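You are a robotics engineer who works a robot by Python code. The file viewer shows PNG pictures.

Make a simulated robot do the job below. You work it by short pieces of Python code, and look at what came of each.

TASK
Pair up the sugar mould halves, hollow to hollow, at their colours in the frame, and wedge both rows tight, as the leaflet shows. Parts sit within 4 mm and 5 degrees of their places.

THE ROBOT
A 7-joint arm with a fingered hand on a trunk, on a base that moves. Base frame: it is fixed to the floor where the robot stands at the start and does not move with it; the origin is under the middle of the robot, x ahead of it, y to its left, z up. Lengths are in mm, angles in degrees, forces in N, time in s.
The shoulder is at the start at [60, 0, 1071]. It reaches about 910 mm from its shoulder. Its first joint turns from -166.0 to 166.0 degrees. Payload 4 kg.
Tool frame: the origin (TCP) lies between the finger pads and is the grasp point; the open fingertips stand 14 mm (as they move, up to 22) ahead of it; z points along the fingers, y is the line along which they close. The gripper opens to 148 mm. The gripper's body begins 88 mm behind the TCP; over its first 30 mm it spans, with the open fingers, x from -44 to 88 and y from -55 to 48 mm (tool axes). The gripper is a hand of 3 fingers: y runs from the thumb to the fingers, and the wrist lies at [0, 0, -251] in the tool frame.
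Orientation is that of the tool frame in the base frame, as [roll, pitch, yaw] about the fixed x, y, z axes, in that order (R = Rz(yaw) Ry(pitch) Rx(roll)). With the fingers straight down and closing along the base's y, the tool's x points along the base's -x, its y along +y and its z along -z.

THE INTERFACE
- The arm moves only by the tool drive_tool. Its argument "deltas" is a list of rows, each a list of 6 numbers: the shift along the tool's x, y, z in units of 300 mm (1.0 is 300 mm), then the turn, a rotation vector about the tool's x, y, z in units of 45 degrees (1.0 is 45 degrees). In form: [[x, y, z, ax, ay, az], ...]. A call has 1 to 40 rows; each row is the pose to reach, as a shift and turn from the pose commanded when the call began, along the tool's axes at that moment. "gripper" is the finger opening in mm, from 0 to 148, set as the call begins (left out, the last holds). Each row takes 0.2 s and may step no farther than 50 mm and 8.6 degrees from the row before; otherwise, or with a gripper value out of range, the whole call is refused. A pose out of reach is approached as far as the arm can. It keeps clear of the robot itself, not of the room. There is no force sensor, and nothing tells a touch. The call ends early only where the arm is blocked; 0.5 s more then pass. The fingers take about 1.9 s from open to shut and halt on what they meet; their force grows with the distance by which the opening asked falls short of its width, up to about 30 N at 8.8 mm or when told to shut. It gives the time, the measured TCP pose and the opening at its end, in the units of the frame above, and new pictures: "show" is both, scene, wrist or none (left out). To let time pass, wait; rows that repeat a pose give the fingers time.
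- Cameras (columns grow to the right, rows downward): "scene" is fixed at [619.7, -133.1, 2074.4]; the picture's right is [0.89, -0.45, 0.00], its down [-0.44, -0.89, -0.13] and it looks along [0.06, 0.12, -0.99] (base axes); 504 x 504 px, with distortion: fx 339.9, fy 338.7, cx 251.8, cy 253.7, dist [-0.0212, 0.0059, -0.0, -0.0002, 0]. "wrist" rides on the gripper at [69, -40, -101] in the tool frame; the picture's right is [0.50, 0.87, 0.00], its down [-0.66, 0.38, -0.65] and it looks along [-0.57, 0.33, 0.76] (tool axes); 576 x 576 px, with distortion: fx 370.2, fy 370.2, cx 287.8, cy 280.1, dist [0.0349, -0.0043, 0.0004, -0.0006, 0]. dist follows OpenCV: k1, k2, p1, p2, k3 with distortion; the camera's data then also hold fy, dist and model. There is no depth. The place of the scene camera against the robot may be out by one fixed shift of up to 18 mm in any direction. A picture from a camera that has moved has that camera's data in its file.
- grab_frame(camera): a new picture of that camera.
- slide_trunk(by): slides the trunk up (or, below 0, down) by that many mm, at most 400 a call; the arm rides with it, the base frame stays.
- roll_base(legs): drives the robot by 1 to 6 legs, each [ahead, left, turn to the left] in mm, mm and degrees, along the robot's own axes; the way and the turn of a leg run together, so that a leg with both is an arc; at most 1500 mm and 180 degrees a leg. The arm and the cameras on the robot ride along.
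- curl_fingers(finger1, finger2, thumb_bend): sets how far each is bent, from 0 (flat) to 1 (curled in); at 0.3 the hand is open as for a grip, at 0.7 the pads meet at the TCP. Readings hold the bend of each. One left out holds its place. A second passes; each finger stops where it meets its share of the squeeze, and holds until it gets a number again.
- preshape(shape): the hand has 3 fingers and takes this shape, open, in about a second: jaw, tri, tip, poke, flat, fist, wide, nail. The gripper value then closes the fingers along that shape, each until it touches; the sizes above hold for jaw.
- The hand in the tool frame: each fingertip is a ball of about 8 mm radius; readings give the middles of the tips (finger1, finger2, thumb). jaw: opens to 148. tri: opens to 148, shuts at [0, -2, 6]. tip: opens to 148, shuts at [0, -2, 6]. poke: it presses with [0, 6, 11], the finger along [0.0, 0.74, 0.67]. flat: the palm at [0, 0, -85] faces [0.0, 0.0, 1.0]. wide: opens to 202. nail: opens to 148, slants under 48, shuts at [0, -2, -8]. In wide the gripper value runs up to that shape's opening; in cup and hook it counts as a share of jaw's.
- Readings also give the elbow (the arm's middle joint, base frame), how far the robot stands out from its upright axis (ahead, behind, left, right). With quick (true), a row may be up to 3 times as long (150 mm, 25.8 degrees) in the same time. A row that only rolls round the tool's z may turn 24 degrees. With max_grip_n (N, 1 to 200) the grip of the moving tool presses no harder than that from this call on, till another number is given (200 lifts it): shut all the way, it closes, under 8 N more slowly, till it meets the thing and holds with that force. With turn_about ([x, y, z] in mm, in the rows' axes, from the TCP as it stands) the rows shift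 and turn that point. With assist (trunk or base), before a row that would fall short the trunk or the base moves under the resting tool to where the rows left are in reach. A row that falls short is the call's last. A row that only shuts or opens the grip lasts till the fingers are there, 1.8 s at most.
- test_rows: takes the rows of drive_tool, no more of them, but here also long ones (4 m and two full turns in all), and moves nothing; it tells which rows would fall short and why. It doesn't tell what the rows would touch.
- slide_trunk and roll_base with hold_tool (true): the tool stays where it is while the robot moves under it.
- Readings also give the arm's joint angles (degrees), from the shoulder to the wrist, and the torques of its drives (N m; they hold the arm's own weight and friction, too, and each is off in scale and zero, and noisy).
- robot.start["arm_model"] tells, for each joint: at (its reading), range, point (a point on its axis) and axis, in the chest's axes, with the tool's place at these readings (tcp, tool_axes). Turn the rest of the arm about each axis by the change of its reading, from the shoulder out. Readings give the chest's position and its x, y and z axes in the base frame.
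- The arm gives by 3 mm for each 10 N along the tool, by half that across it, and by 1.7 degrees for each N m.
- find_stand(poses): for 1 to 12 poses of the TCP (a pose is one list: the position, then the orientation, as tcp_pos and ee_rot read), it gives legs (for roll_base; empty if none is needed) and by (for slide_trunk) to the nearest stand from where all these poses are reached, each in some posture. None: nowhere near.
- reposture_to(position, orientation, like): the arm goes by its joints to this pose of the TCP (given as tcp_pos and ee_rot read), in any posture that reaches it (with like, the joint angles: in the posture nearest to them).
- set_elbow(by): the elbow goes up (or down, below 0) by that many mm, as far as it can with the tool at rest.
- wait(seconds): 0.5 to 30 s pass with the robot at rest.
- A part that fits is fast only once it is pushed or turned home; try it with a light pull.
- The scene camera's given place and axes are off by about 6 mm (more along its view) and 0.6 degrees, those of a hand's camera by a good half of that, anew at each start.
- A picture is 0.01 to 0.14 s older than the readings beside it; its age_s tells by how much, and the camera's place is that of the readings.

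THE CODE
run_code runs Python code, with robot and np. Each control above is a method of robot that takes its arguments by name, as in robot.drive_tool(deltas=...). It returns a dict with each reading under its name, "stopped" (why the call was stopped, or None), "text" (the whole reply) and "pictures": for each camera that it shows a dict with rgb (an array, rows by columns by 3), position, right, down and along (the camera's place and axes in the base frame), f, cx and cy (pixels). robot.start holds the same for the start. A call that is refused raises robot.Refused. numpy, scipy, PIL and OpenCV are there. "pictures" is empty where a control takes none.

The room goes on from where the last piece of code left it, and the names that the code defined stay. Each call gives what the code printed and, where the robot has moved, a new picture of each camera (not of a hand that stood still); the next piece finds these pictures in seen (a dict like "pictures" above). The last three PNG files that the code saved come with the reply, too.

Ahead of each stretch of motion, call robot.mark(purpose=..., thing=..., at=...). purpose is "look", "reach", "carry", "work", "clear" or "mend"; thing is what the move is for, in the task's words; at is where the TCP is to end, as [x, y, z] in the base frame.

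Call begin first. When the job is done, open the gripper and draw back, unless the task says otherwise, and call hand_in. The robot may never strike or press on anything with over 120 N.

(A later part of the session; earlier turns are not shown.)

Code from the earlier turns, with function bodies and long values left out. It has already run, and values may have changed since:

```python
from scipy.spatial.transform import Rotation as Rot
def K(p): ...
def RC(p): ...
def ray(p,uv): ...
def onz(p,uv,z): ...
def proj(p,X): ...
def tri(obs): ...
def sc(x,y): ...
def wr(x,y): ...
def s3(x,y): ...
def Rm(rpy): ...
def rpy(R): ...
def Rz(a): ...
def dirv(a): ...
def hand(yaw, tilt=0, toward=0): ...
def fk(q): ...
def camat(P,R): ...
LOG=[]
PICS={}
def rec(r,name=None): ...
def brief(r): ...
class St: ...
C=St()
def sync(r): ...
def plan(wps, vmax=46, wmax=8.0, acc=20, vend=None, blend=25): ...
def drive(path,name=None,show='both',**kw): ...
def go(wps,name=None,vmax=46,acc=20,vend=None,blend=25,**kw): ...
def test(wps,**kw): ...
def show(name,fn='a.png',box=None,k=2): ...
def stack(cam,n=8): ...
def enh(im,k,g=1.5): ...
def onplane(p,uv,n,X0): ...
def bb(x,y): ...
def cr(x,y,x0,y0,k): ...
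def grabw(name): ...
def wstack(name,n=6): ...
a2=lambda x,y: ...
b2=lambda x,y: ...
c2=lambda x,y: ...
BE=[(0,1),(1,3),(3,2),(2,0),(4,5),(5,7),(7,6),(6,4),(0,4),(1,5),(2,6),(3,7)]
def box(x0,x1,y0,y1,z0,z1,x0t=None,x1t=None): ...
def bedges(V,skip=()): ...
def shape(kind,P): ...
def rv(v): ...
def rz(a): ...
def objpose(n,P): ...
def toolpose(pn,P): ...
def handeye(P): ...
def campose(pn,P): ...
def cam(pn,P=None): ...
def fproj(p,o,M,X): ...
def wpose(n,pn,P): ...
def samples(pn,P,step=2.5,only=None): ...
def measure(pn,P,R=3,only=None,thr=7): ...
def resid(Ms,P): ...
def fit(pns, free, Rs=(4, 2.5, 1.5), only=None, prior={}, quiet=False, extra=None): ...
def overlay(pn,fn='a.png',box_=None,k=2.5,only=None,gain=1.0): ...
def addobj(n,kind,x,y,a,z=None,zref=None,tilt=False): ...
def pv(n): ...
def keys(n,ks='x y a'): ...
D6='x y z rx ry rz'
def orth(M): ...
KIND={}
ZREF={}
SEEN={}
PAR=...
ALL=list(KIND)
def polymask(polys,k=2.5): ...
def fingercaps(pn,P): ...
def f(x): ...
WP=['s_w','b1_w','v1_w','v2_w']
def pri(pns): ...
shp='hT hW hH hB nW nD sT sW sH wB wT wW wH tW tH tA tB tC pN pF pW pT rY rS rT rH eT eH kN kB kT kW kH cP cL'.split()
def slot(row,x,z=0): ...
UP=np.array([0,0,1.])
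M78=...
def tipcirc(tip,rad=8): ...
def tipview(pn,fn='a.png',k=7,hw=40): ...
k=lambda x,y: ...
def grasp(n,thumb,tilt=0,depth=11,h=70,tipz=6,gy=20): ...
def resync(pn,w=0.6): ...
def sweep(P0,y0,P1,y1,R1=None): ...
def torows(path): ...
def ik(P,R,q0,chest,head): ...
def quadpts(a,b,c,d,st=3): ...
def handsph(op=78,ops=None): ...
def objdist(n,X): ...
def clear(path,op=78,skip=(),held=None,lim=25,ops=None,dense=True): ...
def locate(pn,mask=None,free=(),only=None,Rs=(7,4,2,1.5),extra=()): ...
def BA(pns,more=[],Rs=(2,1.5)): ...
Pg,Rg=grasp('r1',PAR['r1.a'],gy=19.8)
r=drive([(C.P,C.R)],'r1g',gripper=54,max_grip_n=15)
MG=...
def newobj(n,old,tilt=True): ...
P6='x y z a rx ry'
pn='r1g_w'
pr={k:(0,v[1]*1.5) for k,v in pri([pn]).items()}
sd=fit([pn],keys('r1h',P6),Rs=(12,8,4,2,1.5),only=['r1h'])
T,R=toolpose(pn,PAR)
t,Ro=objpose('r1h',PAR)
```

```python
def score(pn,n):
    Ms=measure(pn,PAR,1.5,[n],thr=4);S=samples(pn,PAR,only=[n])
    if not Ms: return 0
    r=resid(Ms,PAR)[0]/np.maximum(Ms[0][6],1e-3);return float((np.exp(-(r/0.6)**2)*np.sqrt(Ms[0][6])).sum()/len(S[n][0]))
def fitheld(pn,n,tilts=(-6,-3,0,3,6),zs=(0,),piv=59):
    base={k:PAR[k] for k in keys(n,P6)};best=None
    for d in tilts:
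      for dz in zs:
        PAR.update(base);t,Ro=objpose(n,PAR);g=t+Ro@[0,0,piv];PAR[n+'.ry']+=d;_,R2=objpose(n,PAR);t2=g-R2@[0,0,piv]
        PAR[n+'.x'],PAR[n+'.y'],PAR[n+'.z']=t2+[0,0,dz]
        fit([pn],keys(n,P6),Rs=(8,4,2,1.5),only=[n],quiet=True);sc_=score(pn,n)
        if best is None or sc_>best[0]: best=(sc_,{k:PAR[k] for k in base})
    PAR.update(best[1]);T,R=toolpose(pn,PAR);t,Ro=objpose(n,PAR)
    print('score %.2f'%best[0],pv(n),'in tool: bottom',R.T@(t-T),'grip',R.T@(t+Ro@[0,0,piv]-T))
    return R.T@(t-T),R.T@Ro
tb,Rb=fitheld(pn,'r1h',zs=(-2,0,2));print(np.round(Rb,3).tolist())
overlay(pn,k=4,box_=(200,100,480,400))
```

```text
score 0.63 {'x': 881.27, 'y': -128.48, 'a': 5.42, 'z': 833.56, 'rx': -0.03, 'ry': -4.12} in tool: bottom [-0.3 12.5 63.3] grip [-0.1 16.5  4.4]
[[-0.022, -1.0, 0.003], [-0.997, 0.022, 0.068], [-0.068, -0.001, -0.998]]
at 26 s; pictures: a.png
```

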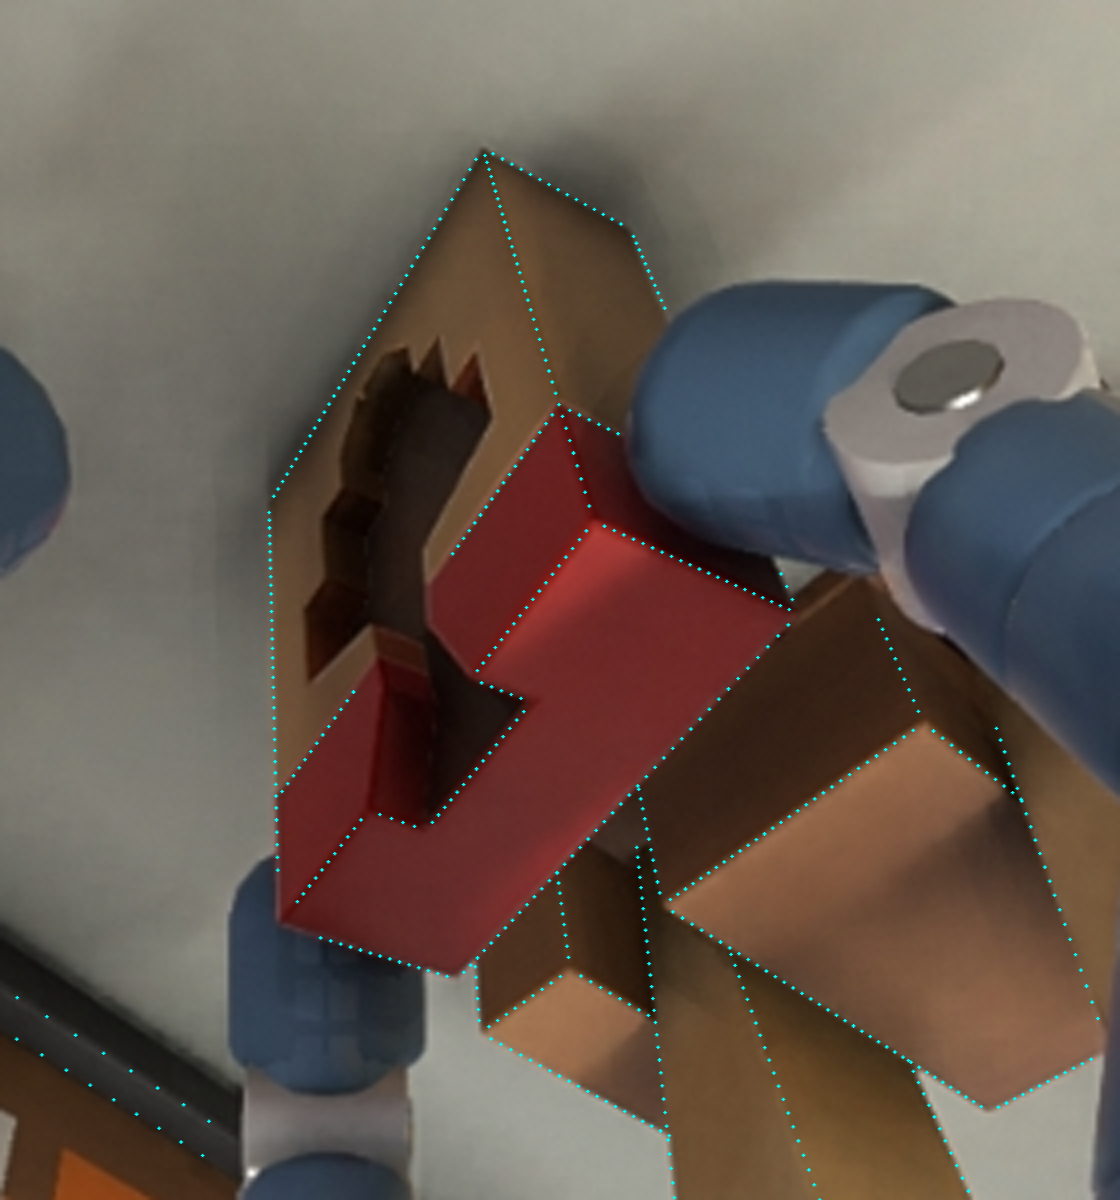

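```python
ALL.remove('r1')
def heldpts(tb,Rb,kind='half'):
    V=shape(kind,PAR)[0][0];pts=[V[i]+(V[j]-V[i])*t for i,j in BE for t in np.linspace(0,1,6)]
    return np.array(pts)@Rb.T+tb
def placepose(row,x,z,flip,tb,Rb,dy=0,lean=0):
    Ro=rz(PAR['F.a'])@rv([0,lean,0])@rz(180 if flip else 0);R=Ro@Rb.T
    return slot(row,x,z)+dy*dirv(PAR['F.a']+90)-R@tb,R
resync('r1g_w',0.7)
Pp,Rp=placepose(1,-15,37,True,tb,Rb)
P0_=C.P.copy()
w=[(P0_+[-6,0,50],C.R),(P0_+[-28,25,95],hand(-50)),(np.array([868,0,1000.]),hand(15)),(Pp+[-12,-8,50],Rp),(Pp,Rp)]
pp=plan(w,wmax=12,vmax=40,vend=14);print(len(pp),clear(pp,56,held=heldpts(tb,Rb)),robot.test_rows(deltas=torows(pp))['text'][:60])
```

```text
cmd error [-0.3 -0.3 -1. ] [-0.08, -0.21, -0.08]
17 {'table': (5.2, 'held', 0), 'F': (5.0, 'held', 16), 'k2': (23.2, 'held', 4)} every row is in reach
fingertips at the last pose, as now be
at 27 s; pictures: scene, wrist
```

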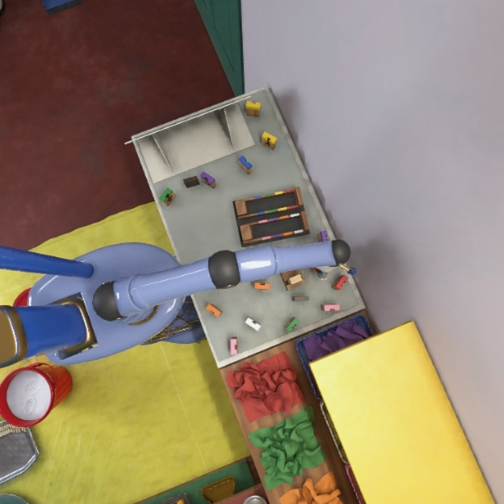

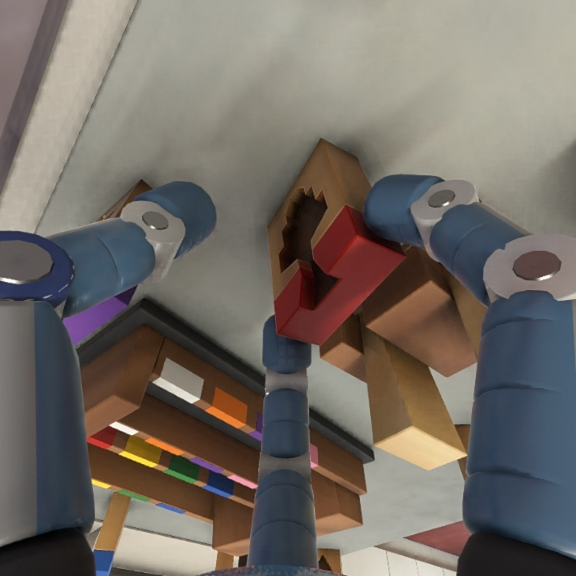

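```python
pn='r1g2_w';grabw('r1g2');PICS[pn]['mask']=MG|np.roll(MG,6,1);SEEN[pn]=SEEN['r1g_w']
for k in D6.split(): PAR[pn+'.'+k]=PAR['r1g_w.'+k]
fit([pn],keys(pn,D6),Rs=(3,1.5),prior={k:(0,v[1]*1.5) for k,v in pri([pn]).items()},only=ALL)
tb,Rb=fitheld(pn,'r1h',zs=(-2,0,2));print(np.round(Rb,3).tolist())
overlay(pn,k=4,box_=(200,100,480,400))
g=robot.grab_frame(camera='wrist');print(g['text'],g['taken'])
```

```text
r1g2_w 1016 med 0.23 | 
score 0.63 {'x': 881.26, 'y': -128.52, 'a': 5.48, 'z': 833.95, 'rx': -0.04, 'ry': -6.62} in tool: bottom [-0.3 12.4 63. ] grip [-0.1 19.1  4.4]
[[-0.023, -1.0, 0.003], [-0.993, 0.023, 0.112], [-0.112, -0.001, -0.994]]
taken
at 27 s; pictures: a.png
```

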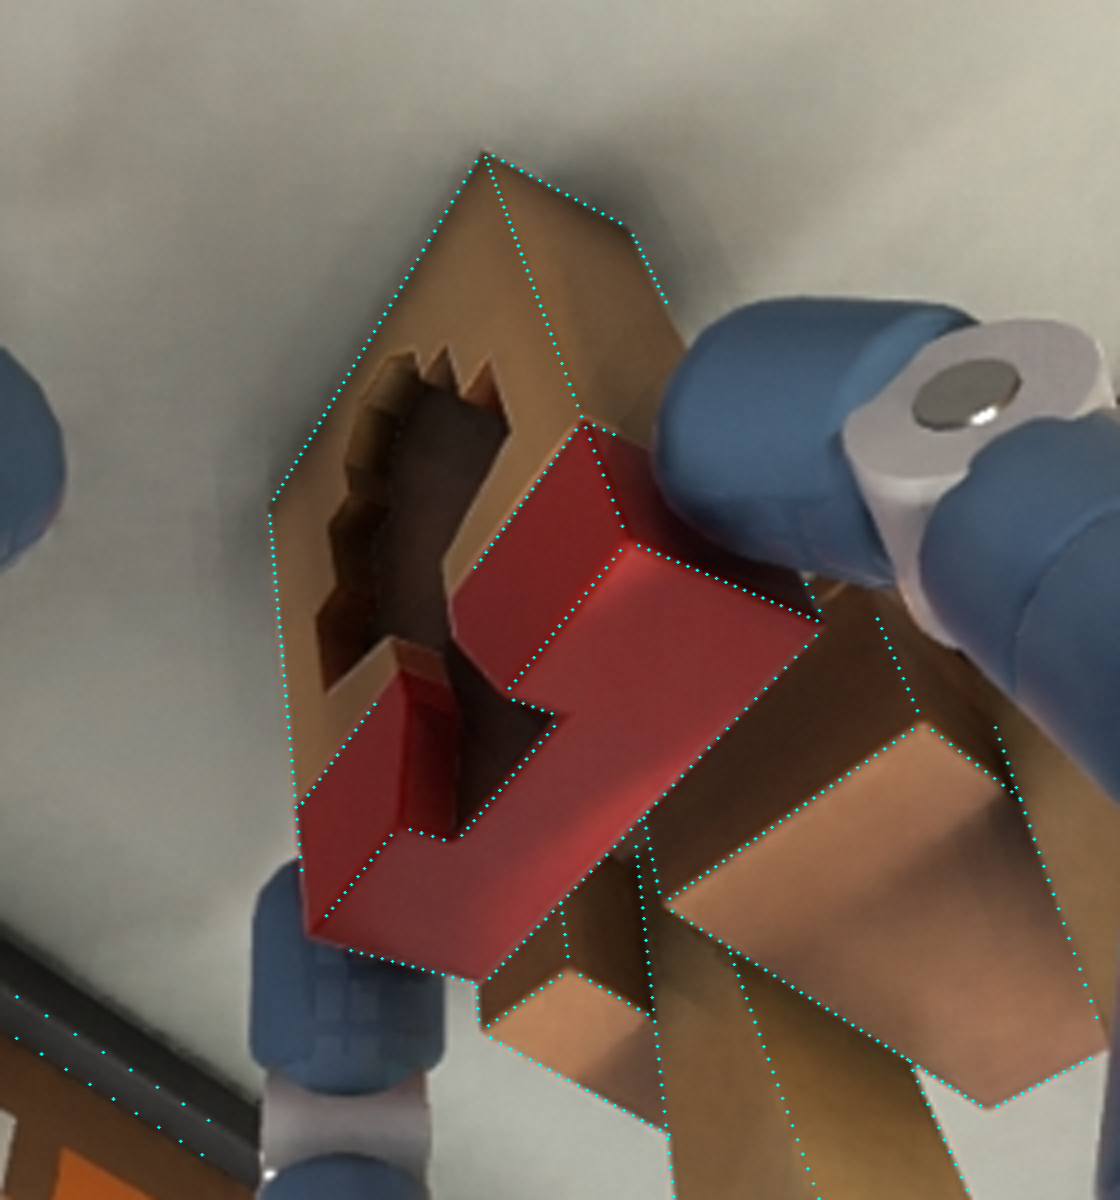

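```python
Pp,Rp=placepose(1,-20,42,True,tb,Rb,lean=-2)
w=[(P0_+[-6,0,50],C.R),(P0_+[-28,25,95],hand(-50)),(np.array([868,0,1000.]),hand(15)),(Pp+[-10,-8,45],Rp),(Pp,Rp)]
pp=plan(w,wmax=10,vmax=40,vend=14,acc=12);print(len(pp),clear(pp,56,held=heldpts(tb,Rb)))
robot.mark(purpose='carry',thing='red mould half',at=placepose(1,-10,0,True,tb,Rb)[0].round().tolist())
r=drive(pp,'r1p',quick=True);print(r['fingertips'],r['bend'])
show('r1p_w')
```

```text
21 {'table': (2.9, 'held', 0), 'F': (10.0, 'held', 20), 'k2': (23.2, 'held', 6)}
t 31.3 tcp [895.4, 132.4, 944.7] err [-0.9  0.2 -2.6] [-0.03, 0.37, 0.05] open 54.6 q [-4.5, 54.2, 21.6, 66.9, -25.7, 55.9, 41.3] chest [223.2, 39.6, 1143.7]
[[32.2, 18.1, 6.0], [-30.9, 17.5, 6.3], [0.1, -34.8, 6.5]] [0.55, 0.55, 0.55]
at 31 s; pictures: scene, wrist, a.png
```

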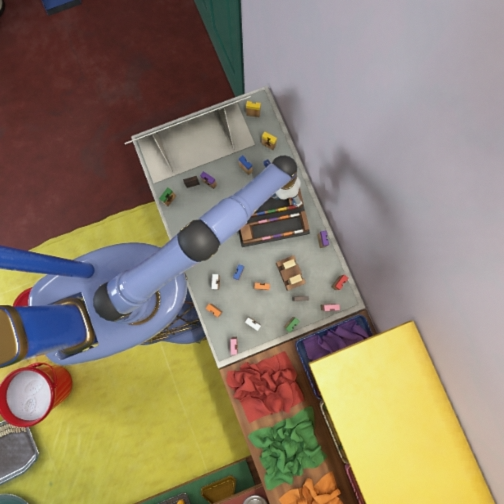

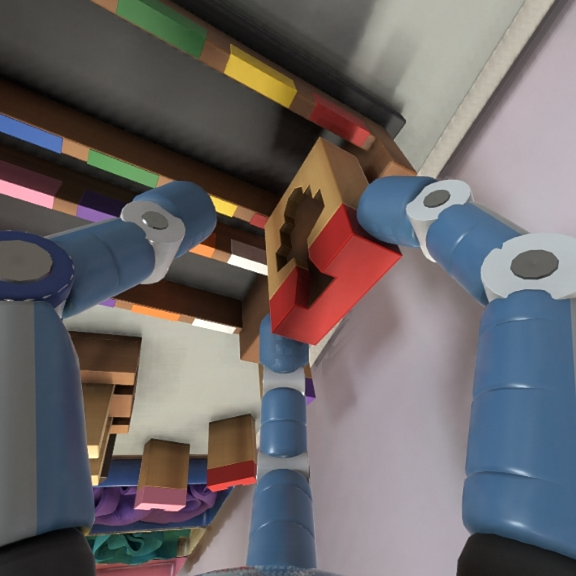

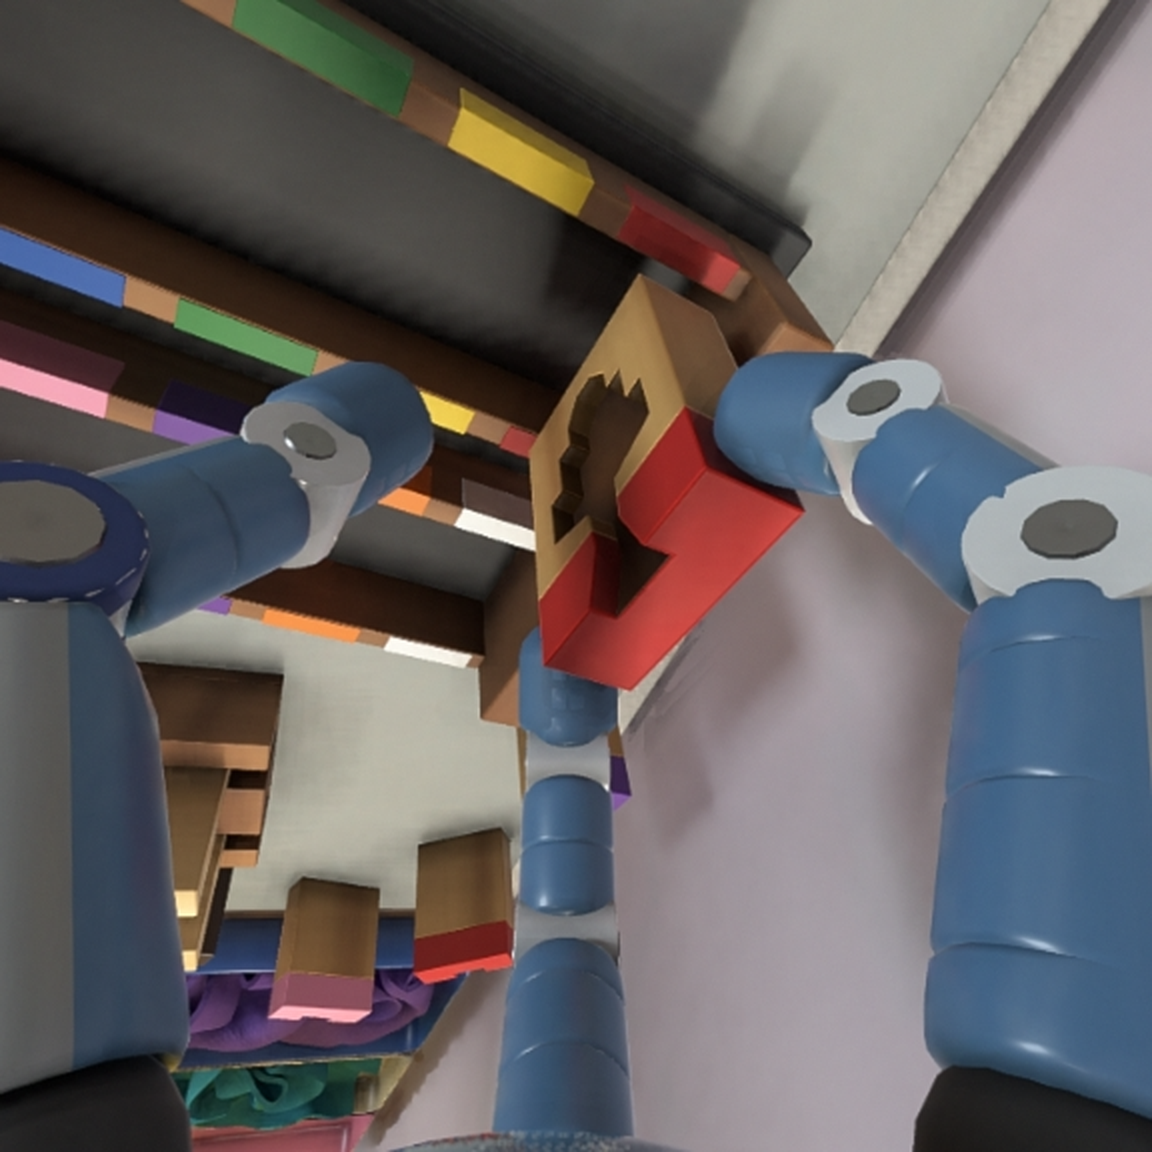

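```python
MG2=MG|np.roll(MG,5,1)|np.roll(MG,4,0)
def setpose(n,t,Ro):
    a=np.degrees(np.arctan2(Ro[1,0],Ro[0,0]))
    for i in range(5):
        v=np.degrees(Rot.from_matrix(rz(-a)@Ro).as_rotvec());a+=v[2]
    PAR[n+'.x'],PAR[n+'.y'],PAR[n+'.z']=t;PAR[n+'.a']=a;PAR[n+'.rx'],PAR[n+'.ry']=v[:2];ZREF.pop(n,None)
def inframe(n):
    t,Ro=objpose(n,PAR);Ft,FR=objpose('F',PAR);M=FR.T@Ro;up=M[:,2];a=np.degrees(np.arctan2(M[1,0],M[0,0]))
    return dict(pos=np.round(FR.T@(t-Ft),2).tolist(),yaw=round(float((a+90)%180-90),2),lean_x=round(float(np.degrees(up[0])),2),lean_y=round(float(np.degrees(up[1])),2))
def seeheld(name,n,tb,Rb,kind='half',fresh=True,mask=None,tilts=(-4,-2,0,2,4),piv=59):
    pn=name+'_w'
    if fresh: grabw(name)
    PICS[pn]['mask']=MG2 if mask is None else mask;KIND[n]=kind;SEEN[pn]=list(ALL)+[n]
    for k in D6.split(): PAR[pn+'.'+k]=0.
    T,R=toolpose(pn,PAR);setpose(n,T+R@tb,R@Rb)
    pr={k:(0,v[1]*1.5) for k,v in pri([pn]).items()}
    fit([pn],keys(pn,D6),Rs=(8,4,2,1.5),prior=pr,only=ALL)
    T,R=toolpose(pn,PAR);setpose(n,T+R@tb,R@Rb)
    out=fitheld(pn,n,tilts=tilts,piv=piv);print(pv(pn),inframe(n));return out
tb,Rb=seeheld('r1p','r1h',tb,Rb,fresh=False)
tb,Rb=seeheld('r1p2','r1h',tb,Rb)
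overlay('r1p2_w',k=2.5)
```

```text
r1p_w 819 med 0.33 | 
score 0.85 {'x': 915.77, 'y': 127.09, 'a': 163.57, 'z': 885.65, 'rx': -0.17, 'ry': 2.41} in tool: bottom [ 0.  11.2 62.4] grip [ 0.  17.   3.6]
{'x': 1.34, 'y': 0.18, 'z': 1.12, 'rx': 0.12, 'ry': 0.01, 'rz': 0.03} {'pos': [-21.4, 47.81, 40.8], 'yaw': -0.9, 'lean_x': -2.41, 'lean_y': -0.13}
r1p2_w 811 med 0.33 | 
score 0.85 {'x': 915.77, 'y': 127.08, 'a': 163.57, 'z': 885.63, 'rx': -0.16, 'ry': 2.41} in tool: bottom [ 0.  11.2 62.4] grip [ 0.  17.   3.7]
{'x': 1.34, 'y': 0.18, 'z': 1.11, 'rx': 0.12, 'ry': 0.01, 'rz': 0.03} {'pos': [-21.4, 47.8, 40.78], 'yaw': -0.9, 'lean_x': -2.41, 'lean_y': -0.12}
at 31 s; pictures: a.png
```

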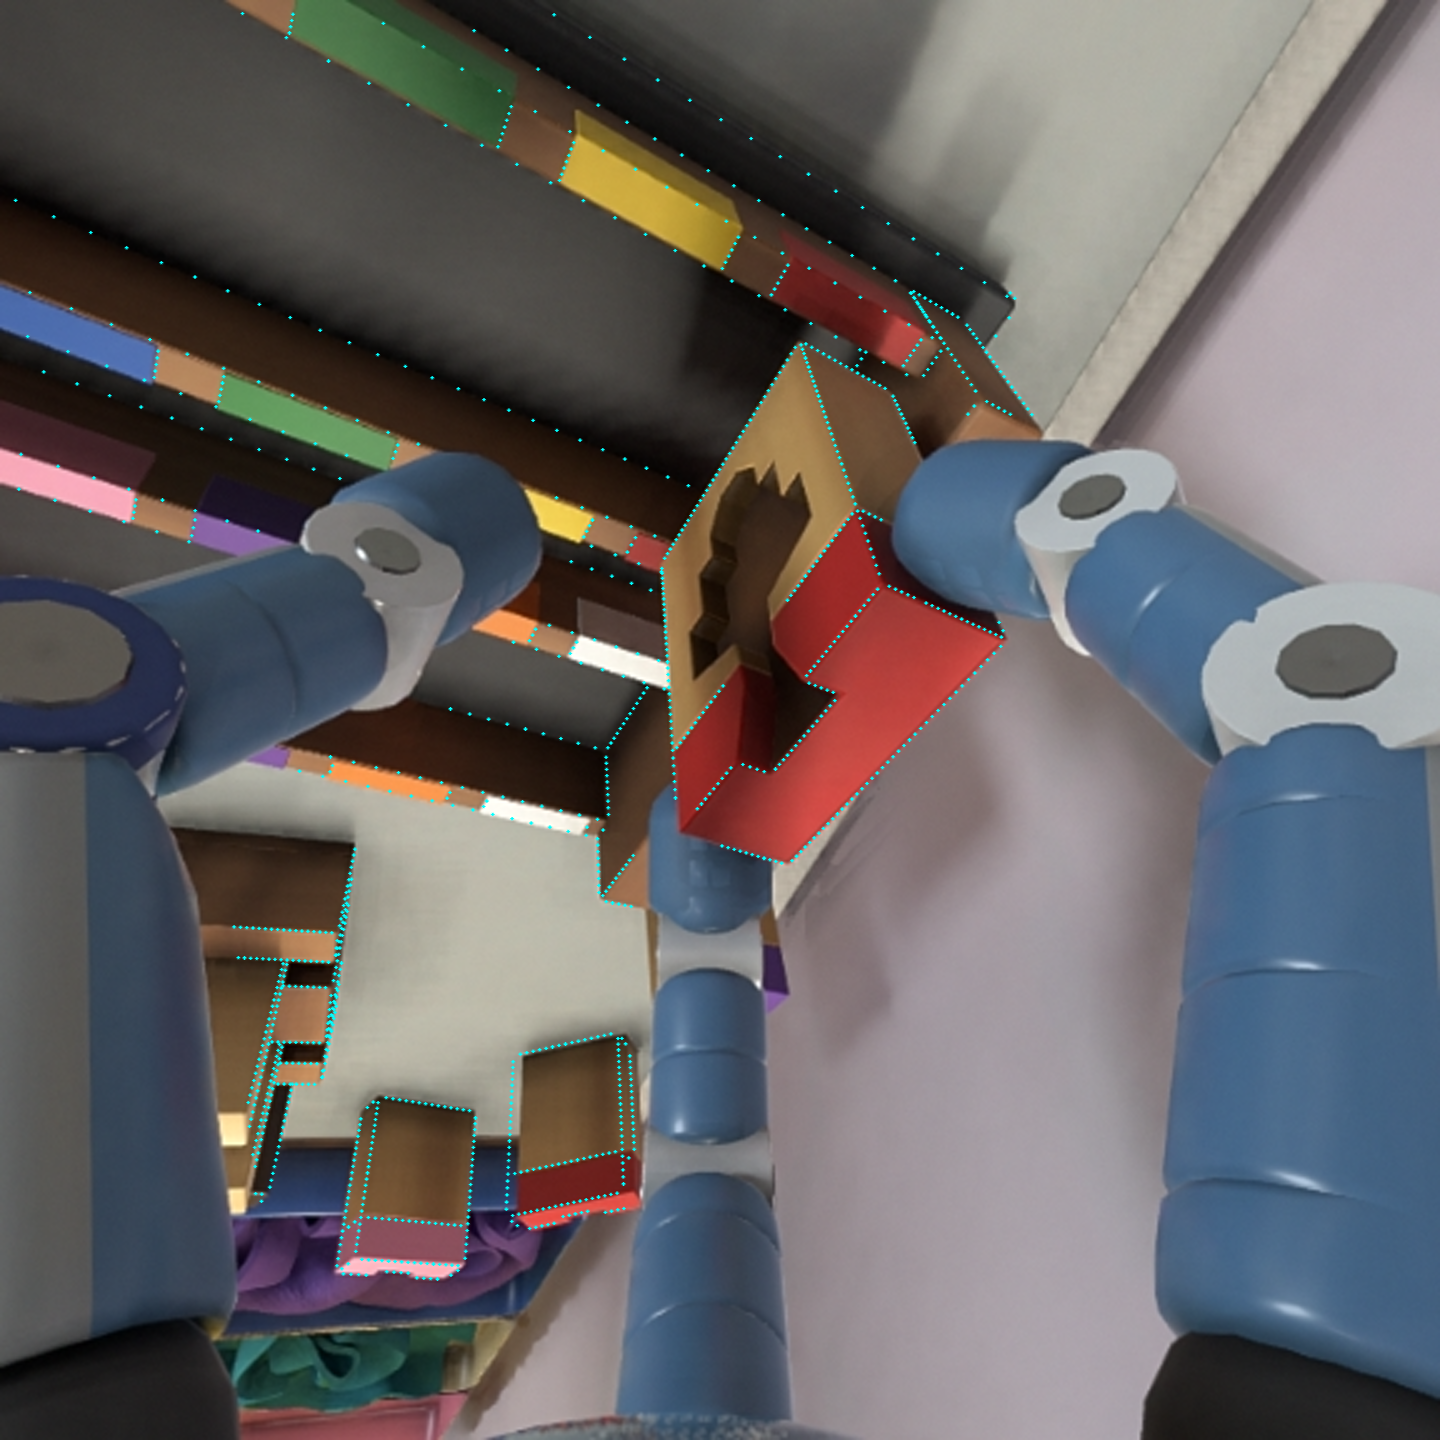

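```python
WP+=['r1p2_w']
sd=BA(WP+['s_s'],shp)
print({k:round(float(PAR[k]),1) for k in shp+['zt']});print(pv('F'),pv('he'),pv('r2n'),inframe('r1h'))
def inhand(pn,n):
    T,R=toolpose(pn,PAR);t,Ro=objpose(n,PAR);return R.T@(t-T),R.T@Ro
tb,Rb=inhand('r1p2_w','r1h');resync('r1p2_w',1.0)
r=go([placepose(1,-12,32,True,tb,Rb)],'r1q',acc=8,vend=8)
tb,Rb=seeheld('r1q','r1h2',tb,Rb,fresh=False,tilts=(0,));resync('r1q_w',1.0)
```

```text
s_w 1783 med 0.13 | b1_w 1193 med 0.16 | v1_w 780 med 0.14 | v2_w 2096 med 0.12 | r2a_w 1278 med 0.12 | r1a_w 1765 med 0.17 | r1p2_w 1111 med 0.22 | s_s 799 med 0.18 | 
{'hT': 19.9, 'hW': 51.9, 'hH': 69.9, 'hB': 16.5, 'nW': 17.2, 'nD': 5.8, 'sT': 14.6, 'sW': 50.8, 'sH': 59.6, 'wB': 8.5, 'wT': 23.0, 'wW': 39.6, 'wH': 81.5, 'tW': 69.6, 'tH': 35.5, 'tA': 20.1, 'tB': 36.8, 'tC': 54.7, 'pN': 234.3, 'pF': 24.5, 'pW': 90.2, 'pT': 9.0, 'rY': 47.0, 'rS': 53.8, 'rT': 7.9, 'rH': 27.8, 'eT': 15.6, 'eH': 49.2, 'kN': 225.7, 'kB': 184.4, 'kT': 191.8, 'kW': 53.0, 'kH': 49.6, 'cP': 40.2, 'cL': 30.1, 'zt': 832.6}
{'x': 923.11, 'y': 75.33, 'a': -15.58, 'z': 844.54} {'x': 1.14, 'y': 1.36, 'z': 0.62, 'rx': 0.12, 'ry': -0.27, 'rz': -0.04} {'x': 921.83, 'y': -224.41, 'a': -64.09} {'pos': [-21.44, 47.79, 40.7], 'yaw': -0.84, 'lean_x': -2.39, 'lean_y': -0.1}
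cmd error [-0.5  0.3 -1.8] [0.05, 0.41, 0.09]
t 32.2 tcp [906.7, 128.0, 938.3] err [-0.4 -0.3  0.7] [-0.2, -0.62, 0.02] open 54.6 q [-4.3, 58.4, 22.3, 59.7, -24.9, 60.3, 37.7] chest [223.0, 39.7, 1143.7]
r1q_w 788 med 0.29 | 
score 0.86 {'x': 924.96, 'y': 123.37, 'z': 877.65, 'a': 164.58, 'rx': -0.11, 'ry': 0.51} in tool: bottom [ 0.2 11.9 62.7] grip [ 0.3 17.6  4. ]
{'x': 0.36, 'y': 0.04, 'z': 0.41, 'rx': 0.22, 'ry': 0.15, 'rz': -0.03} {'pos': [-11.12, 46.77, 33.11], 'yaw': 0.15, 'lean_x': -0.51, 'lean_y': -0.11}
cmd error [ 0.  -0.3  1.1] [0.03, -0.47, -0.01]
at 32 s; pictures: scene, wrist
```

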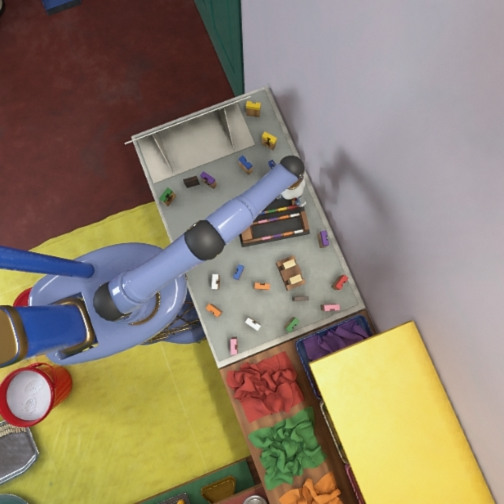

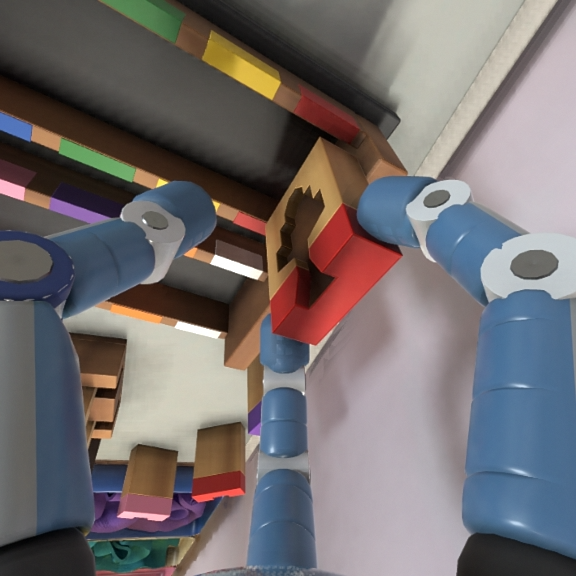

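```python
r=go([placepose(1,-10.6,0.0,True,tb,Rb)],'r1d',acc=10,vend=7,vmax=14)
tb,Rb=seeheld('r1d','r1h2',tb,Rb,fresh=False,tilts=(0,));resync('r1d_w',1.0)
```

```text
t 33.6 tcp [909.5, 128.8, 906.7] err [1.3 0.7 0.9] [-0.21, -0.15, 0.08] open 54.2 q [-4.3, 62.4, 23.0, 58.1, -26.8, 59.0, 38.5] chest [222.8, 39.5, 1143.5]
r1d_w 704 med 0.30 | 
score 0.86 {'x': 924.51, 'y': 124.35, 'z': 845.41, 'a': 164.5, 'rx': -0.11, 'ry': -1.53} in tool: bottom [ 0.1 10.2 62.2] grip [-0.1 17.4  3.7]
{'x': -0.41, 'y': -0.05, 'z': -0.31, 'rx': 0.1, 'ry': 0.36, 'rz': -0.01} {'pos': [-11.81, 47.6, 0.87], 'yaw': 0.07, 'lean_x': 1.53, 'lean_y': -0.11}
cmd error [0.9 0.6 0.6] [-0.11, 0.21, 0.08]
at 34 s; pictures: scene, wrist
```

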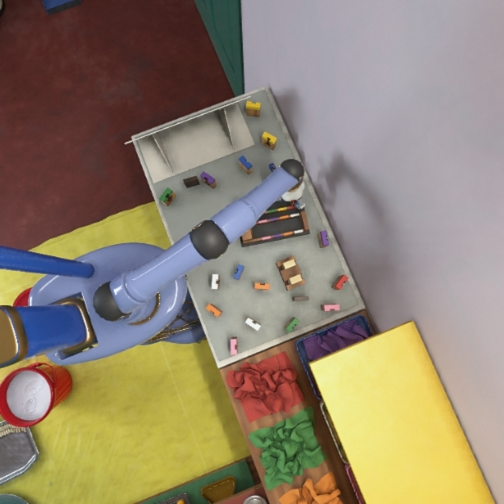

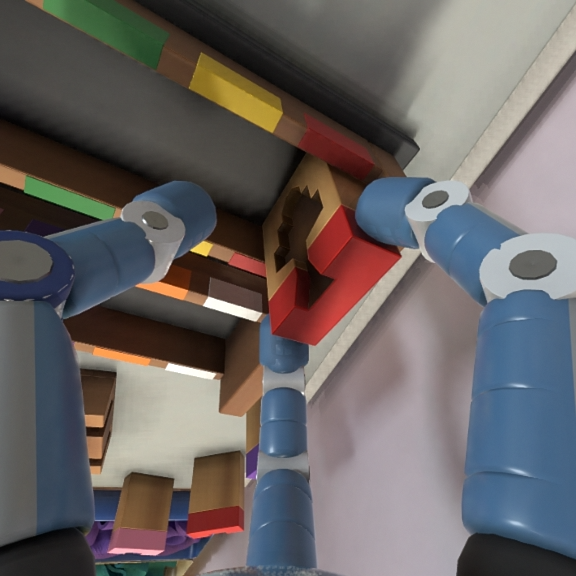

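```python
robot.mark(purpose='clear',thing='red mould half',at=(C.P+40*UP).round().tolist())
r=drive([(C.P,C.R)],'r1o',gripper=78);print(r['fingertips'])
tb_,Rb_=seeheld('r1o','r1f',tb,Rb,mask=M78|MG2,fresh=True,tilts=(-3,0,3))
overlay('r1o_w',k=4,box_=(200,100,480,400))
```

```text
t 35.3 tcp [909.2, 127.6, 906.4] err [ 0.1 -1.1  0. ] [-0.23, -0.12, 0.11] open 77.5 q [-4.3, 62.5, 22.9, 58.0, -26.8, 59.1, 38.4] chest [223.1, 39.6, 1143.5]
[[40.5, 23.8, 6.1], [-40.1, 23.9, 5.7], [-0.6, -47.0, 6.2]]
r1o_w 686 med 0.32 | 
score 0.42 {'x': 922.83, 'y': 123.58, 'z': 842.28, 'a': 165.46, 'rx': -1.36, 'ry': -7.05} in tool: bottom [-0.7  8.3 64.2] grip [-2.1 21.   6.6]
{'x': 0.2, 'y': 0.75, 'z': -0.95, 'rx': 0.22, 'ry': 0.23, 'rz': -0.09} {'pos': [-13.22, 46.4, -2.26], 'yaw': 1.12, 'lean_x': 7.05, 'lean_y': -1.23}
at 35 s; pictures: scene, wrist, a.png
```

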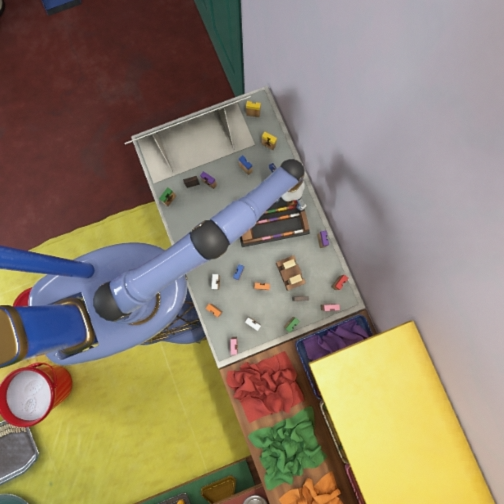

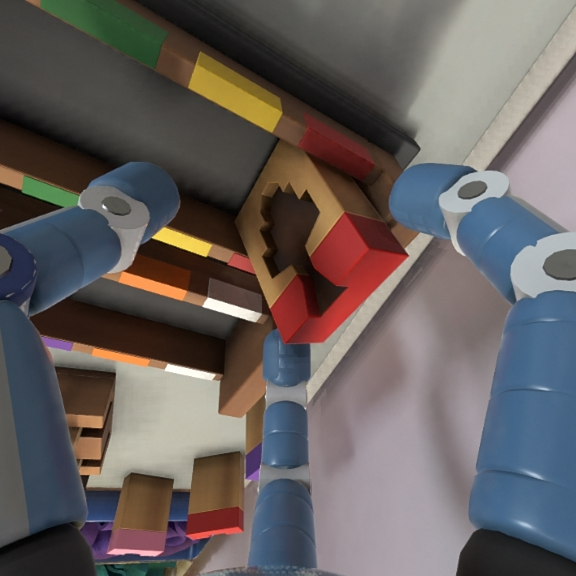

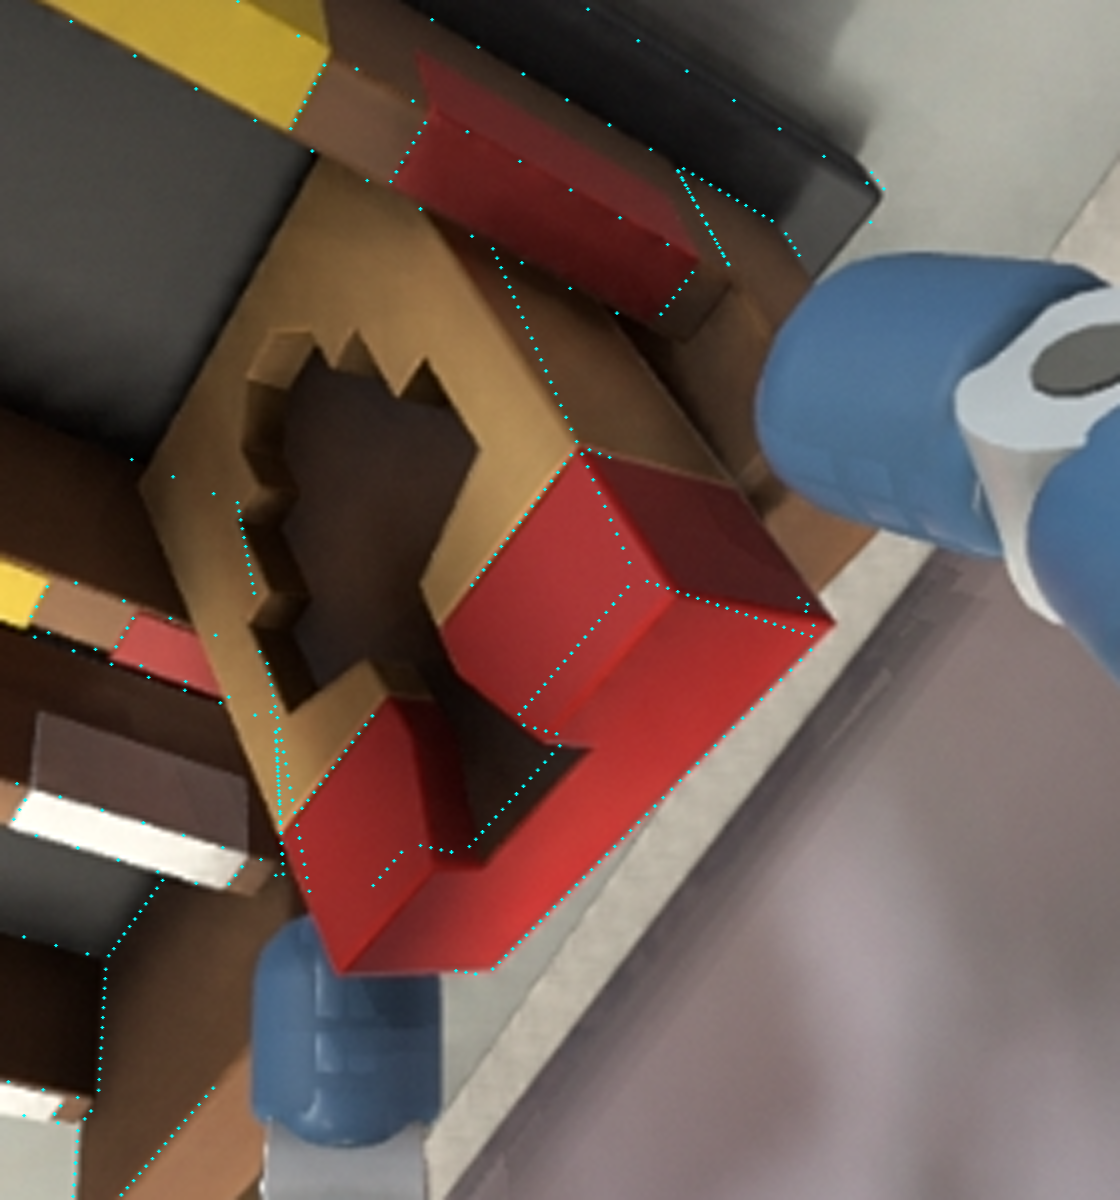

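```python
PICS['r1o_w']['mask']=M78&~polymask([[(530,600),(640,600),(640,690),(530,690)]],k=2)
Ft,FR=objpose('F',PAR);best=None
for ln in (14,18,22):
    Ro=FR@rv([0,ln,0])@rz(180);th=np.radians(ln)
    t=slot(1,-50*np.tan(th)-10*np.cos(th),10*np.sin(th))
    setpose('r1f',t,Ro);fit(['r1o_w'],keys('r1f',P6),Rs=(10,5,2.5,1.5),only=['r1f'],quiet=True);sc_=score('r1o_w','r1f');print(ln,round(sc_,2),inframe('r1f'))
    if best is None or sc_>best[0]: best=(sc_,objpose('r1f',PAR))
setpose('r1f',*best[1]);overlay('r1o_w',k=4,box_=(200,100,480,400))
t,Ro=objpose('r1f',PAR);gp=t+Ro@[0,0,40];print(FR.T@(gp-Ft))
```

```text
14 0.77 {'pos': [-27.01, 47.29, 3.44], 'yaw': 0.27, 'lean_x': 18.31, 'lean_y': -0.27}
18 0.77 {'pos': [-27.01, 47.29, 3.44], 'yaw': 0.27, 'lean_x': 18.31, 'lean_y': -0.27}
22 0.77 {'pos': [-27.01, 47.29, 3.44], 'yaw': 0.27, 'lean_x': 18.31, 'lean_y': -0.27}
[-14.2  47.1  41.3]
at 35 s; pictures: a.png
```

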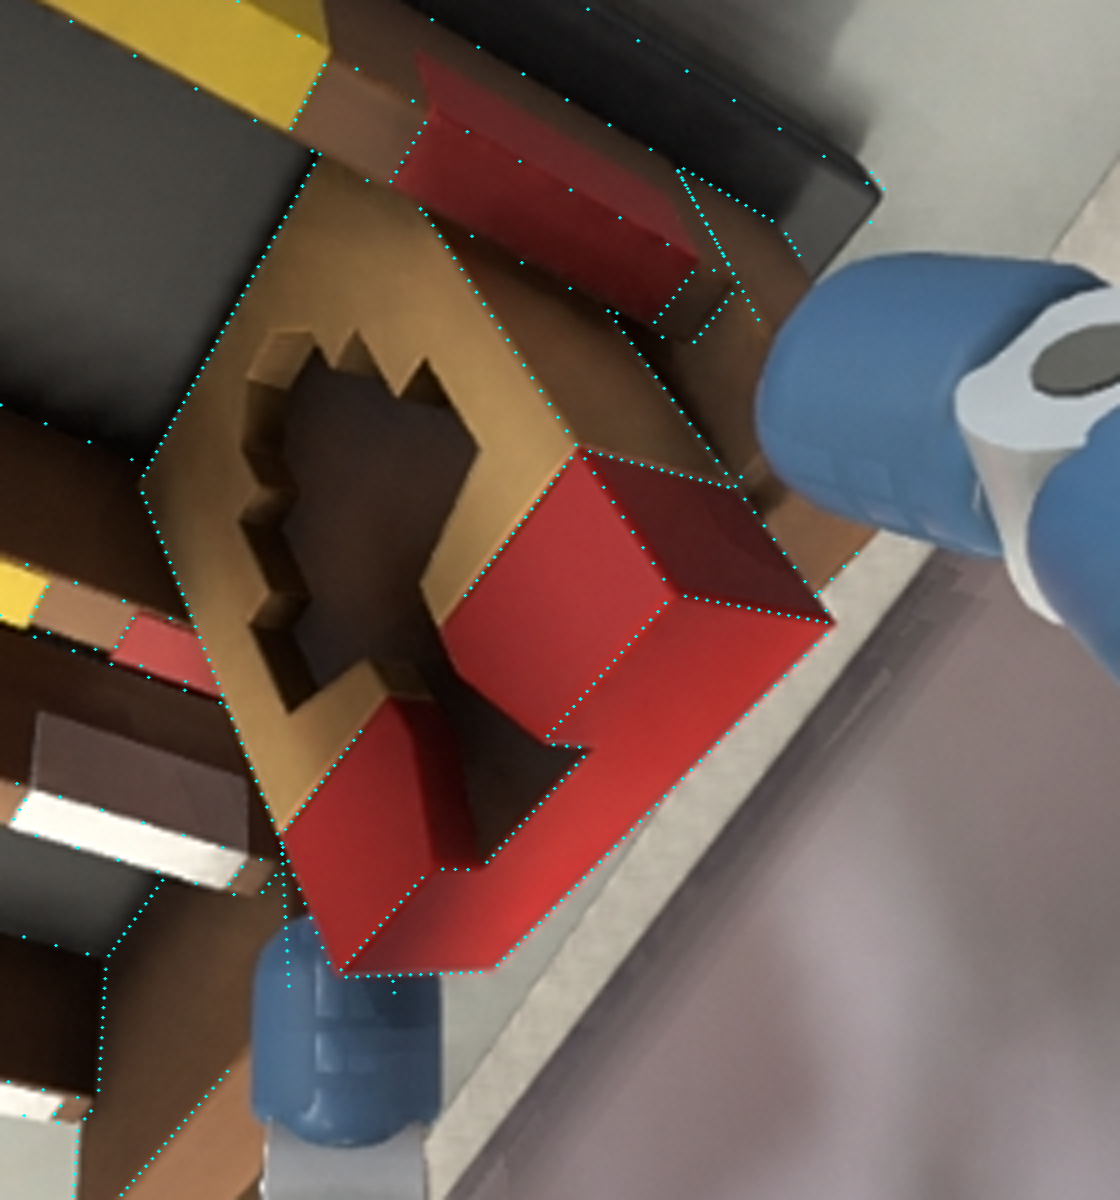

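```python
resync('r1o_w',0.5)
Rg=hand(PAR['F.a']+90,0);Pg=Ft+FR@[-16,47.1,42]-Rg@[0,19,6]
print(clear([(Pg,Rg)],78,lim=10))
robot.mark(purpose='mend',thing='red mould half',at=Pg.round().tolist())
r=go([(Pg,Rg)],acc=10,vend=8,vmax=14)
r=drive([(C.P,C.R)],'m1',gripper=57,max_grip_n=7);print(r['fingertips'])
```

```text
cmd error [ 0.3 -0.4 -0.9] [-0.01, 0.11, 0.02]
{'F': (0.3, 'f2', 0)}
t 36.2 tcp [900.3, 129.3, 892.5] err [-1.7 -0.8 -0. ] [-0.18, -0.26, 0.08] open 78.1 q [-4.1, 66.6, 24.3, 52.1, -24.7, 65.2, 35.1] chest [223.0, 39.7, 1143.5]
t 37.7 tcp [900.3, 128.9, 892.2] err [-1.7 -1.2 -0.3] [-0.08, -0.29, 0.08] open 57.3 q [-4.0, 66.4, 24.3, 52.3, -24.7, 65.1, 35.0] chest [223.0, 39.6, 1143.5]
[[32.9, 17.5, 5.9], [-32.0, 17.5, 5.1], [0.2, -35.8, 5.7]]
at 38 s; pictures: scene, wrist
```

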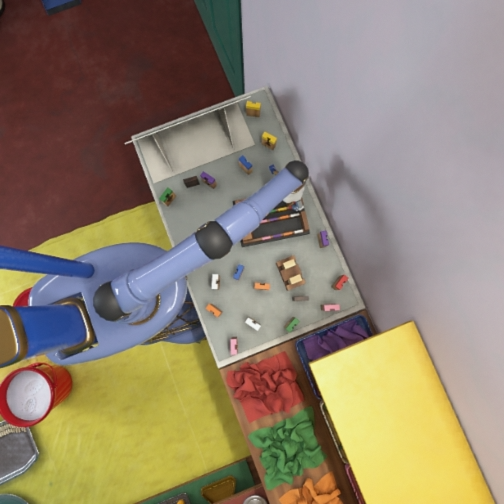

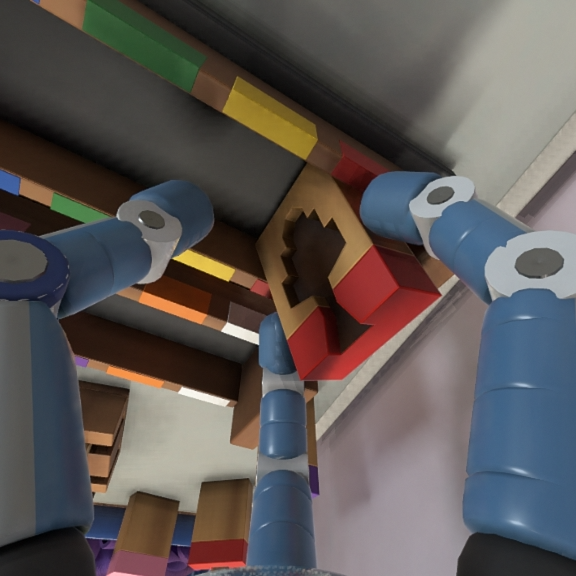

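```python
def tool_of(t,Ro): 
    T=np.array(LOG[-1]['tcp_pos']);R=Rm(LOG[-1]['ee_rot']);return R.T@(t-T),R.T@Ro
tb,Rb=tool_of(*objpose('r1f',PAR))
tb,Rb=seeheld('m1','r1m',tb,Rb,fresh=False,piv=40)
tb,Rb=seeheld('m1b','r1m',tb,Rb,fresh=True,piv=40,tilts=(0,))
overlay('m1b_w',k=4,box_=(200,100,480,400))
```

```text
m1_w 640 med 0.27 | 
score 0.75 {'x': 907.49, 'y': 128.46, 'z': 847.89, 'a': 164.49, 'rx': -0.5, 'ry': -19.3} in tool: bottom [ 1.   7.2 44.4] grip [ 0.7 20.4  6.7]
{'x': -0.06, 'y': 0.5, 'z': 0.11, 'rx': 0.07, 'ry': 0.19, 'rz': 0.05} {'pos': [-29.32, 46.98, 3.34], 'yaw': 0.15, 'lean_x': 18.94, 'lean_y': -0.47}
m1b_w 640 med 0.28 | 
score 0.76 {'x': 907.53, 'y': 128.38, 'z': 848.05, 'a': 164.53, 'rx': -0.39, 'ry': -20.51} in tool: bottom [ 1.   7.2 44.3] grip [ 0.7 21.3  6.9]
{'x': -0.07, 'y': 0.46, 'z': 0.14, 'rx': 0.07, 'ry': 0.18, 'rz': 0.04} {'pos': [-29.25, 46.92, 3.51], 'yaw': 0.18, 'lean_x': 20.07, 'lean_y': -0.34}
at 38 s; pictures: a.png
```

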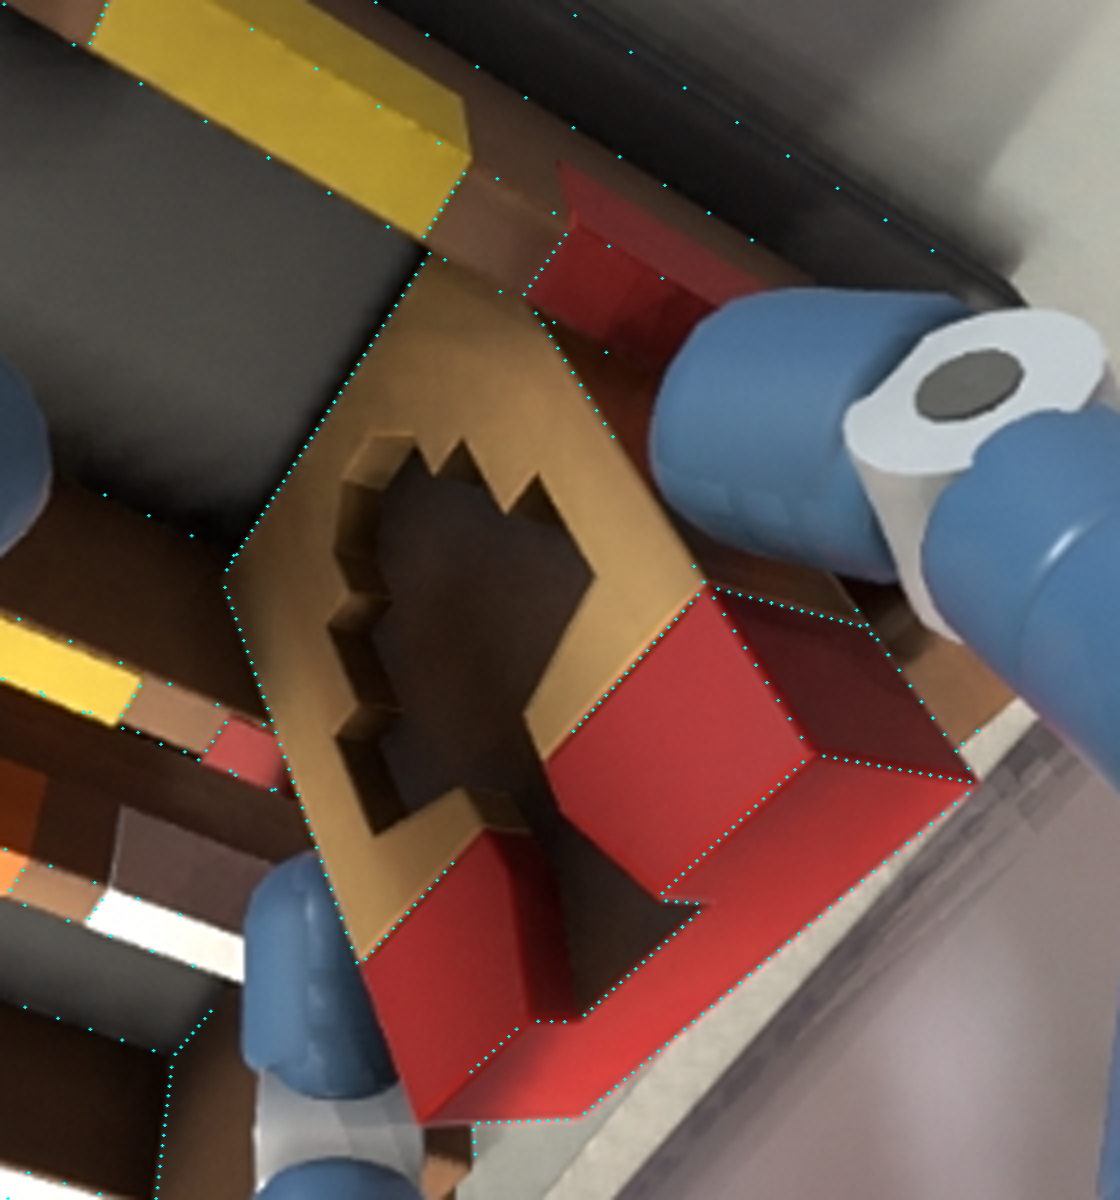

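```python
resync('m1b_w',1.0)
w=[placepose(1,-21.5,3.2,True,tb,Rb,lean=10),placepose(1,-13,0.3,True,tb,Rb)]
pp=plan(w,vmax=30,acc=12,vend=10,blend=5);print(len(pp),clear(pp,57,lim=12))
r=drive(pp,'m2');print(r['fingertips'])
tb,Rb=seeheld('m2','r1m',tb,Rb,fresh=True,piv=40)
```

```text
cmd error [-1.8 -0.7 -0.2] [-0.01, -0.11, 0.12]
5 {'F': (3.1, 'f1', 4)}
t 39.3 tcp [903.1, 129.7, 883.7] err [ 1.6  0.3 -0.1] [0.04, -0.1, -0.38] open 57.3 q [-11.0, 53.6, 11.4, 80.8, -36.5, 32.5, 55.6] chest [223.2, 39.5, 1143.5]
[[32.5, 17.2, 6.1], [-32.8, 19.8, 6.4], [0.2, -35.8, 5.7]]
m2_w 529 med 0.25 | 
score 0.81 {'x': 913.78, 'y': 126.97, 'z': 846.99, 'a': 164.38, 'rx': -0.2, 'ry': -13.33} in tool: bottom [ 0.3 -2.6 39.2] grip [-0.1 19.7  6. ]
{'x': -0.17, 'y': 0.35, 'z': 0.89, 'rx': -0.05, 'ry': 0.18, 'rz': 0.01} {'pos': [-22.85, 47.24, 2.45], 'yaw': -0.02, 'lean_x': 13.21, 'lean_y': -0.21}
at 39 s; pictures: scene, wrist
```

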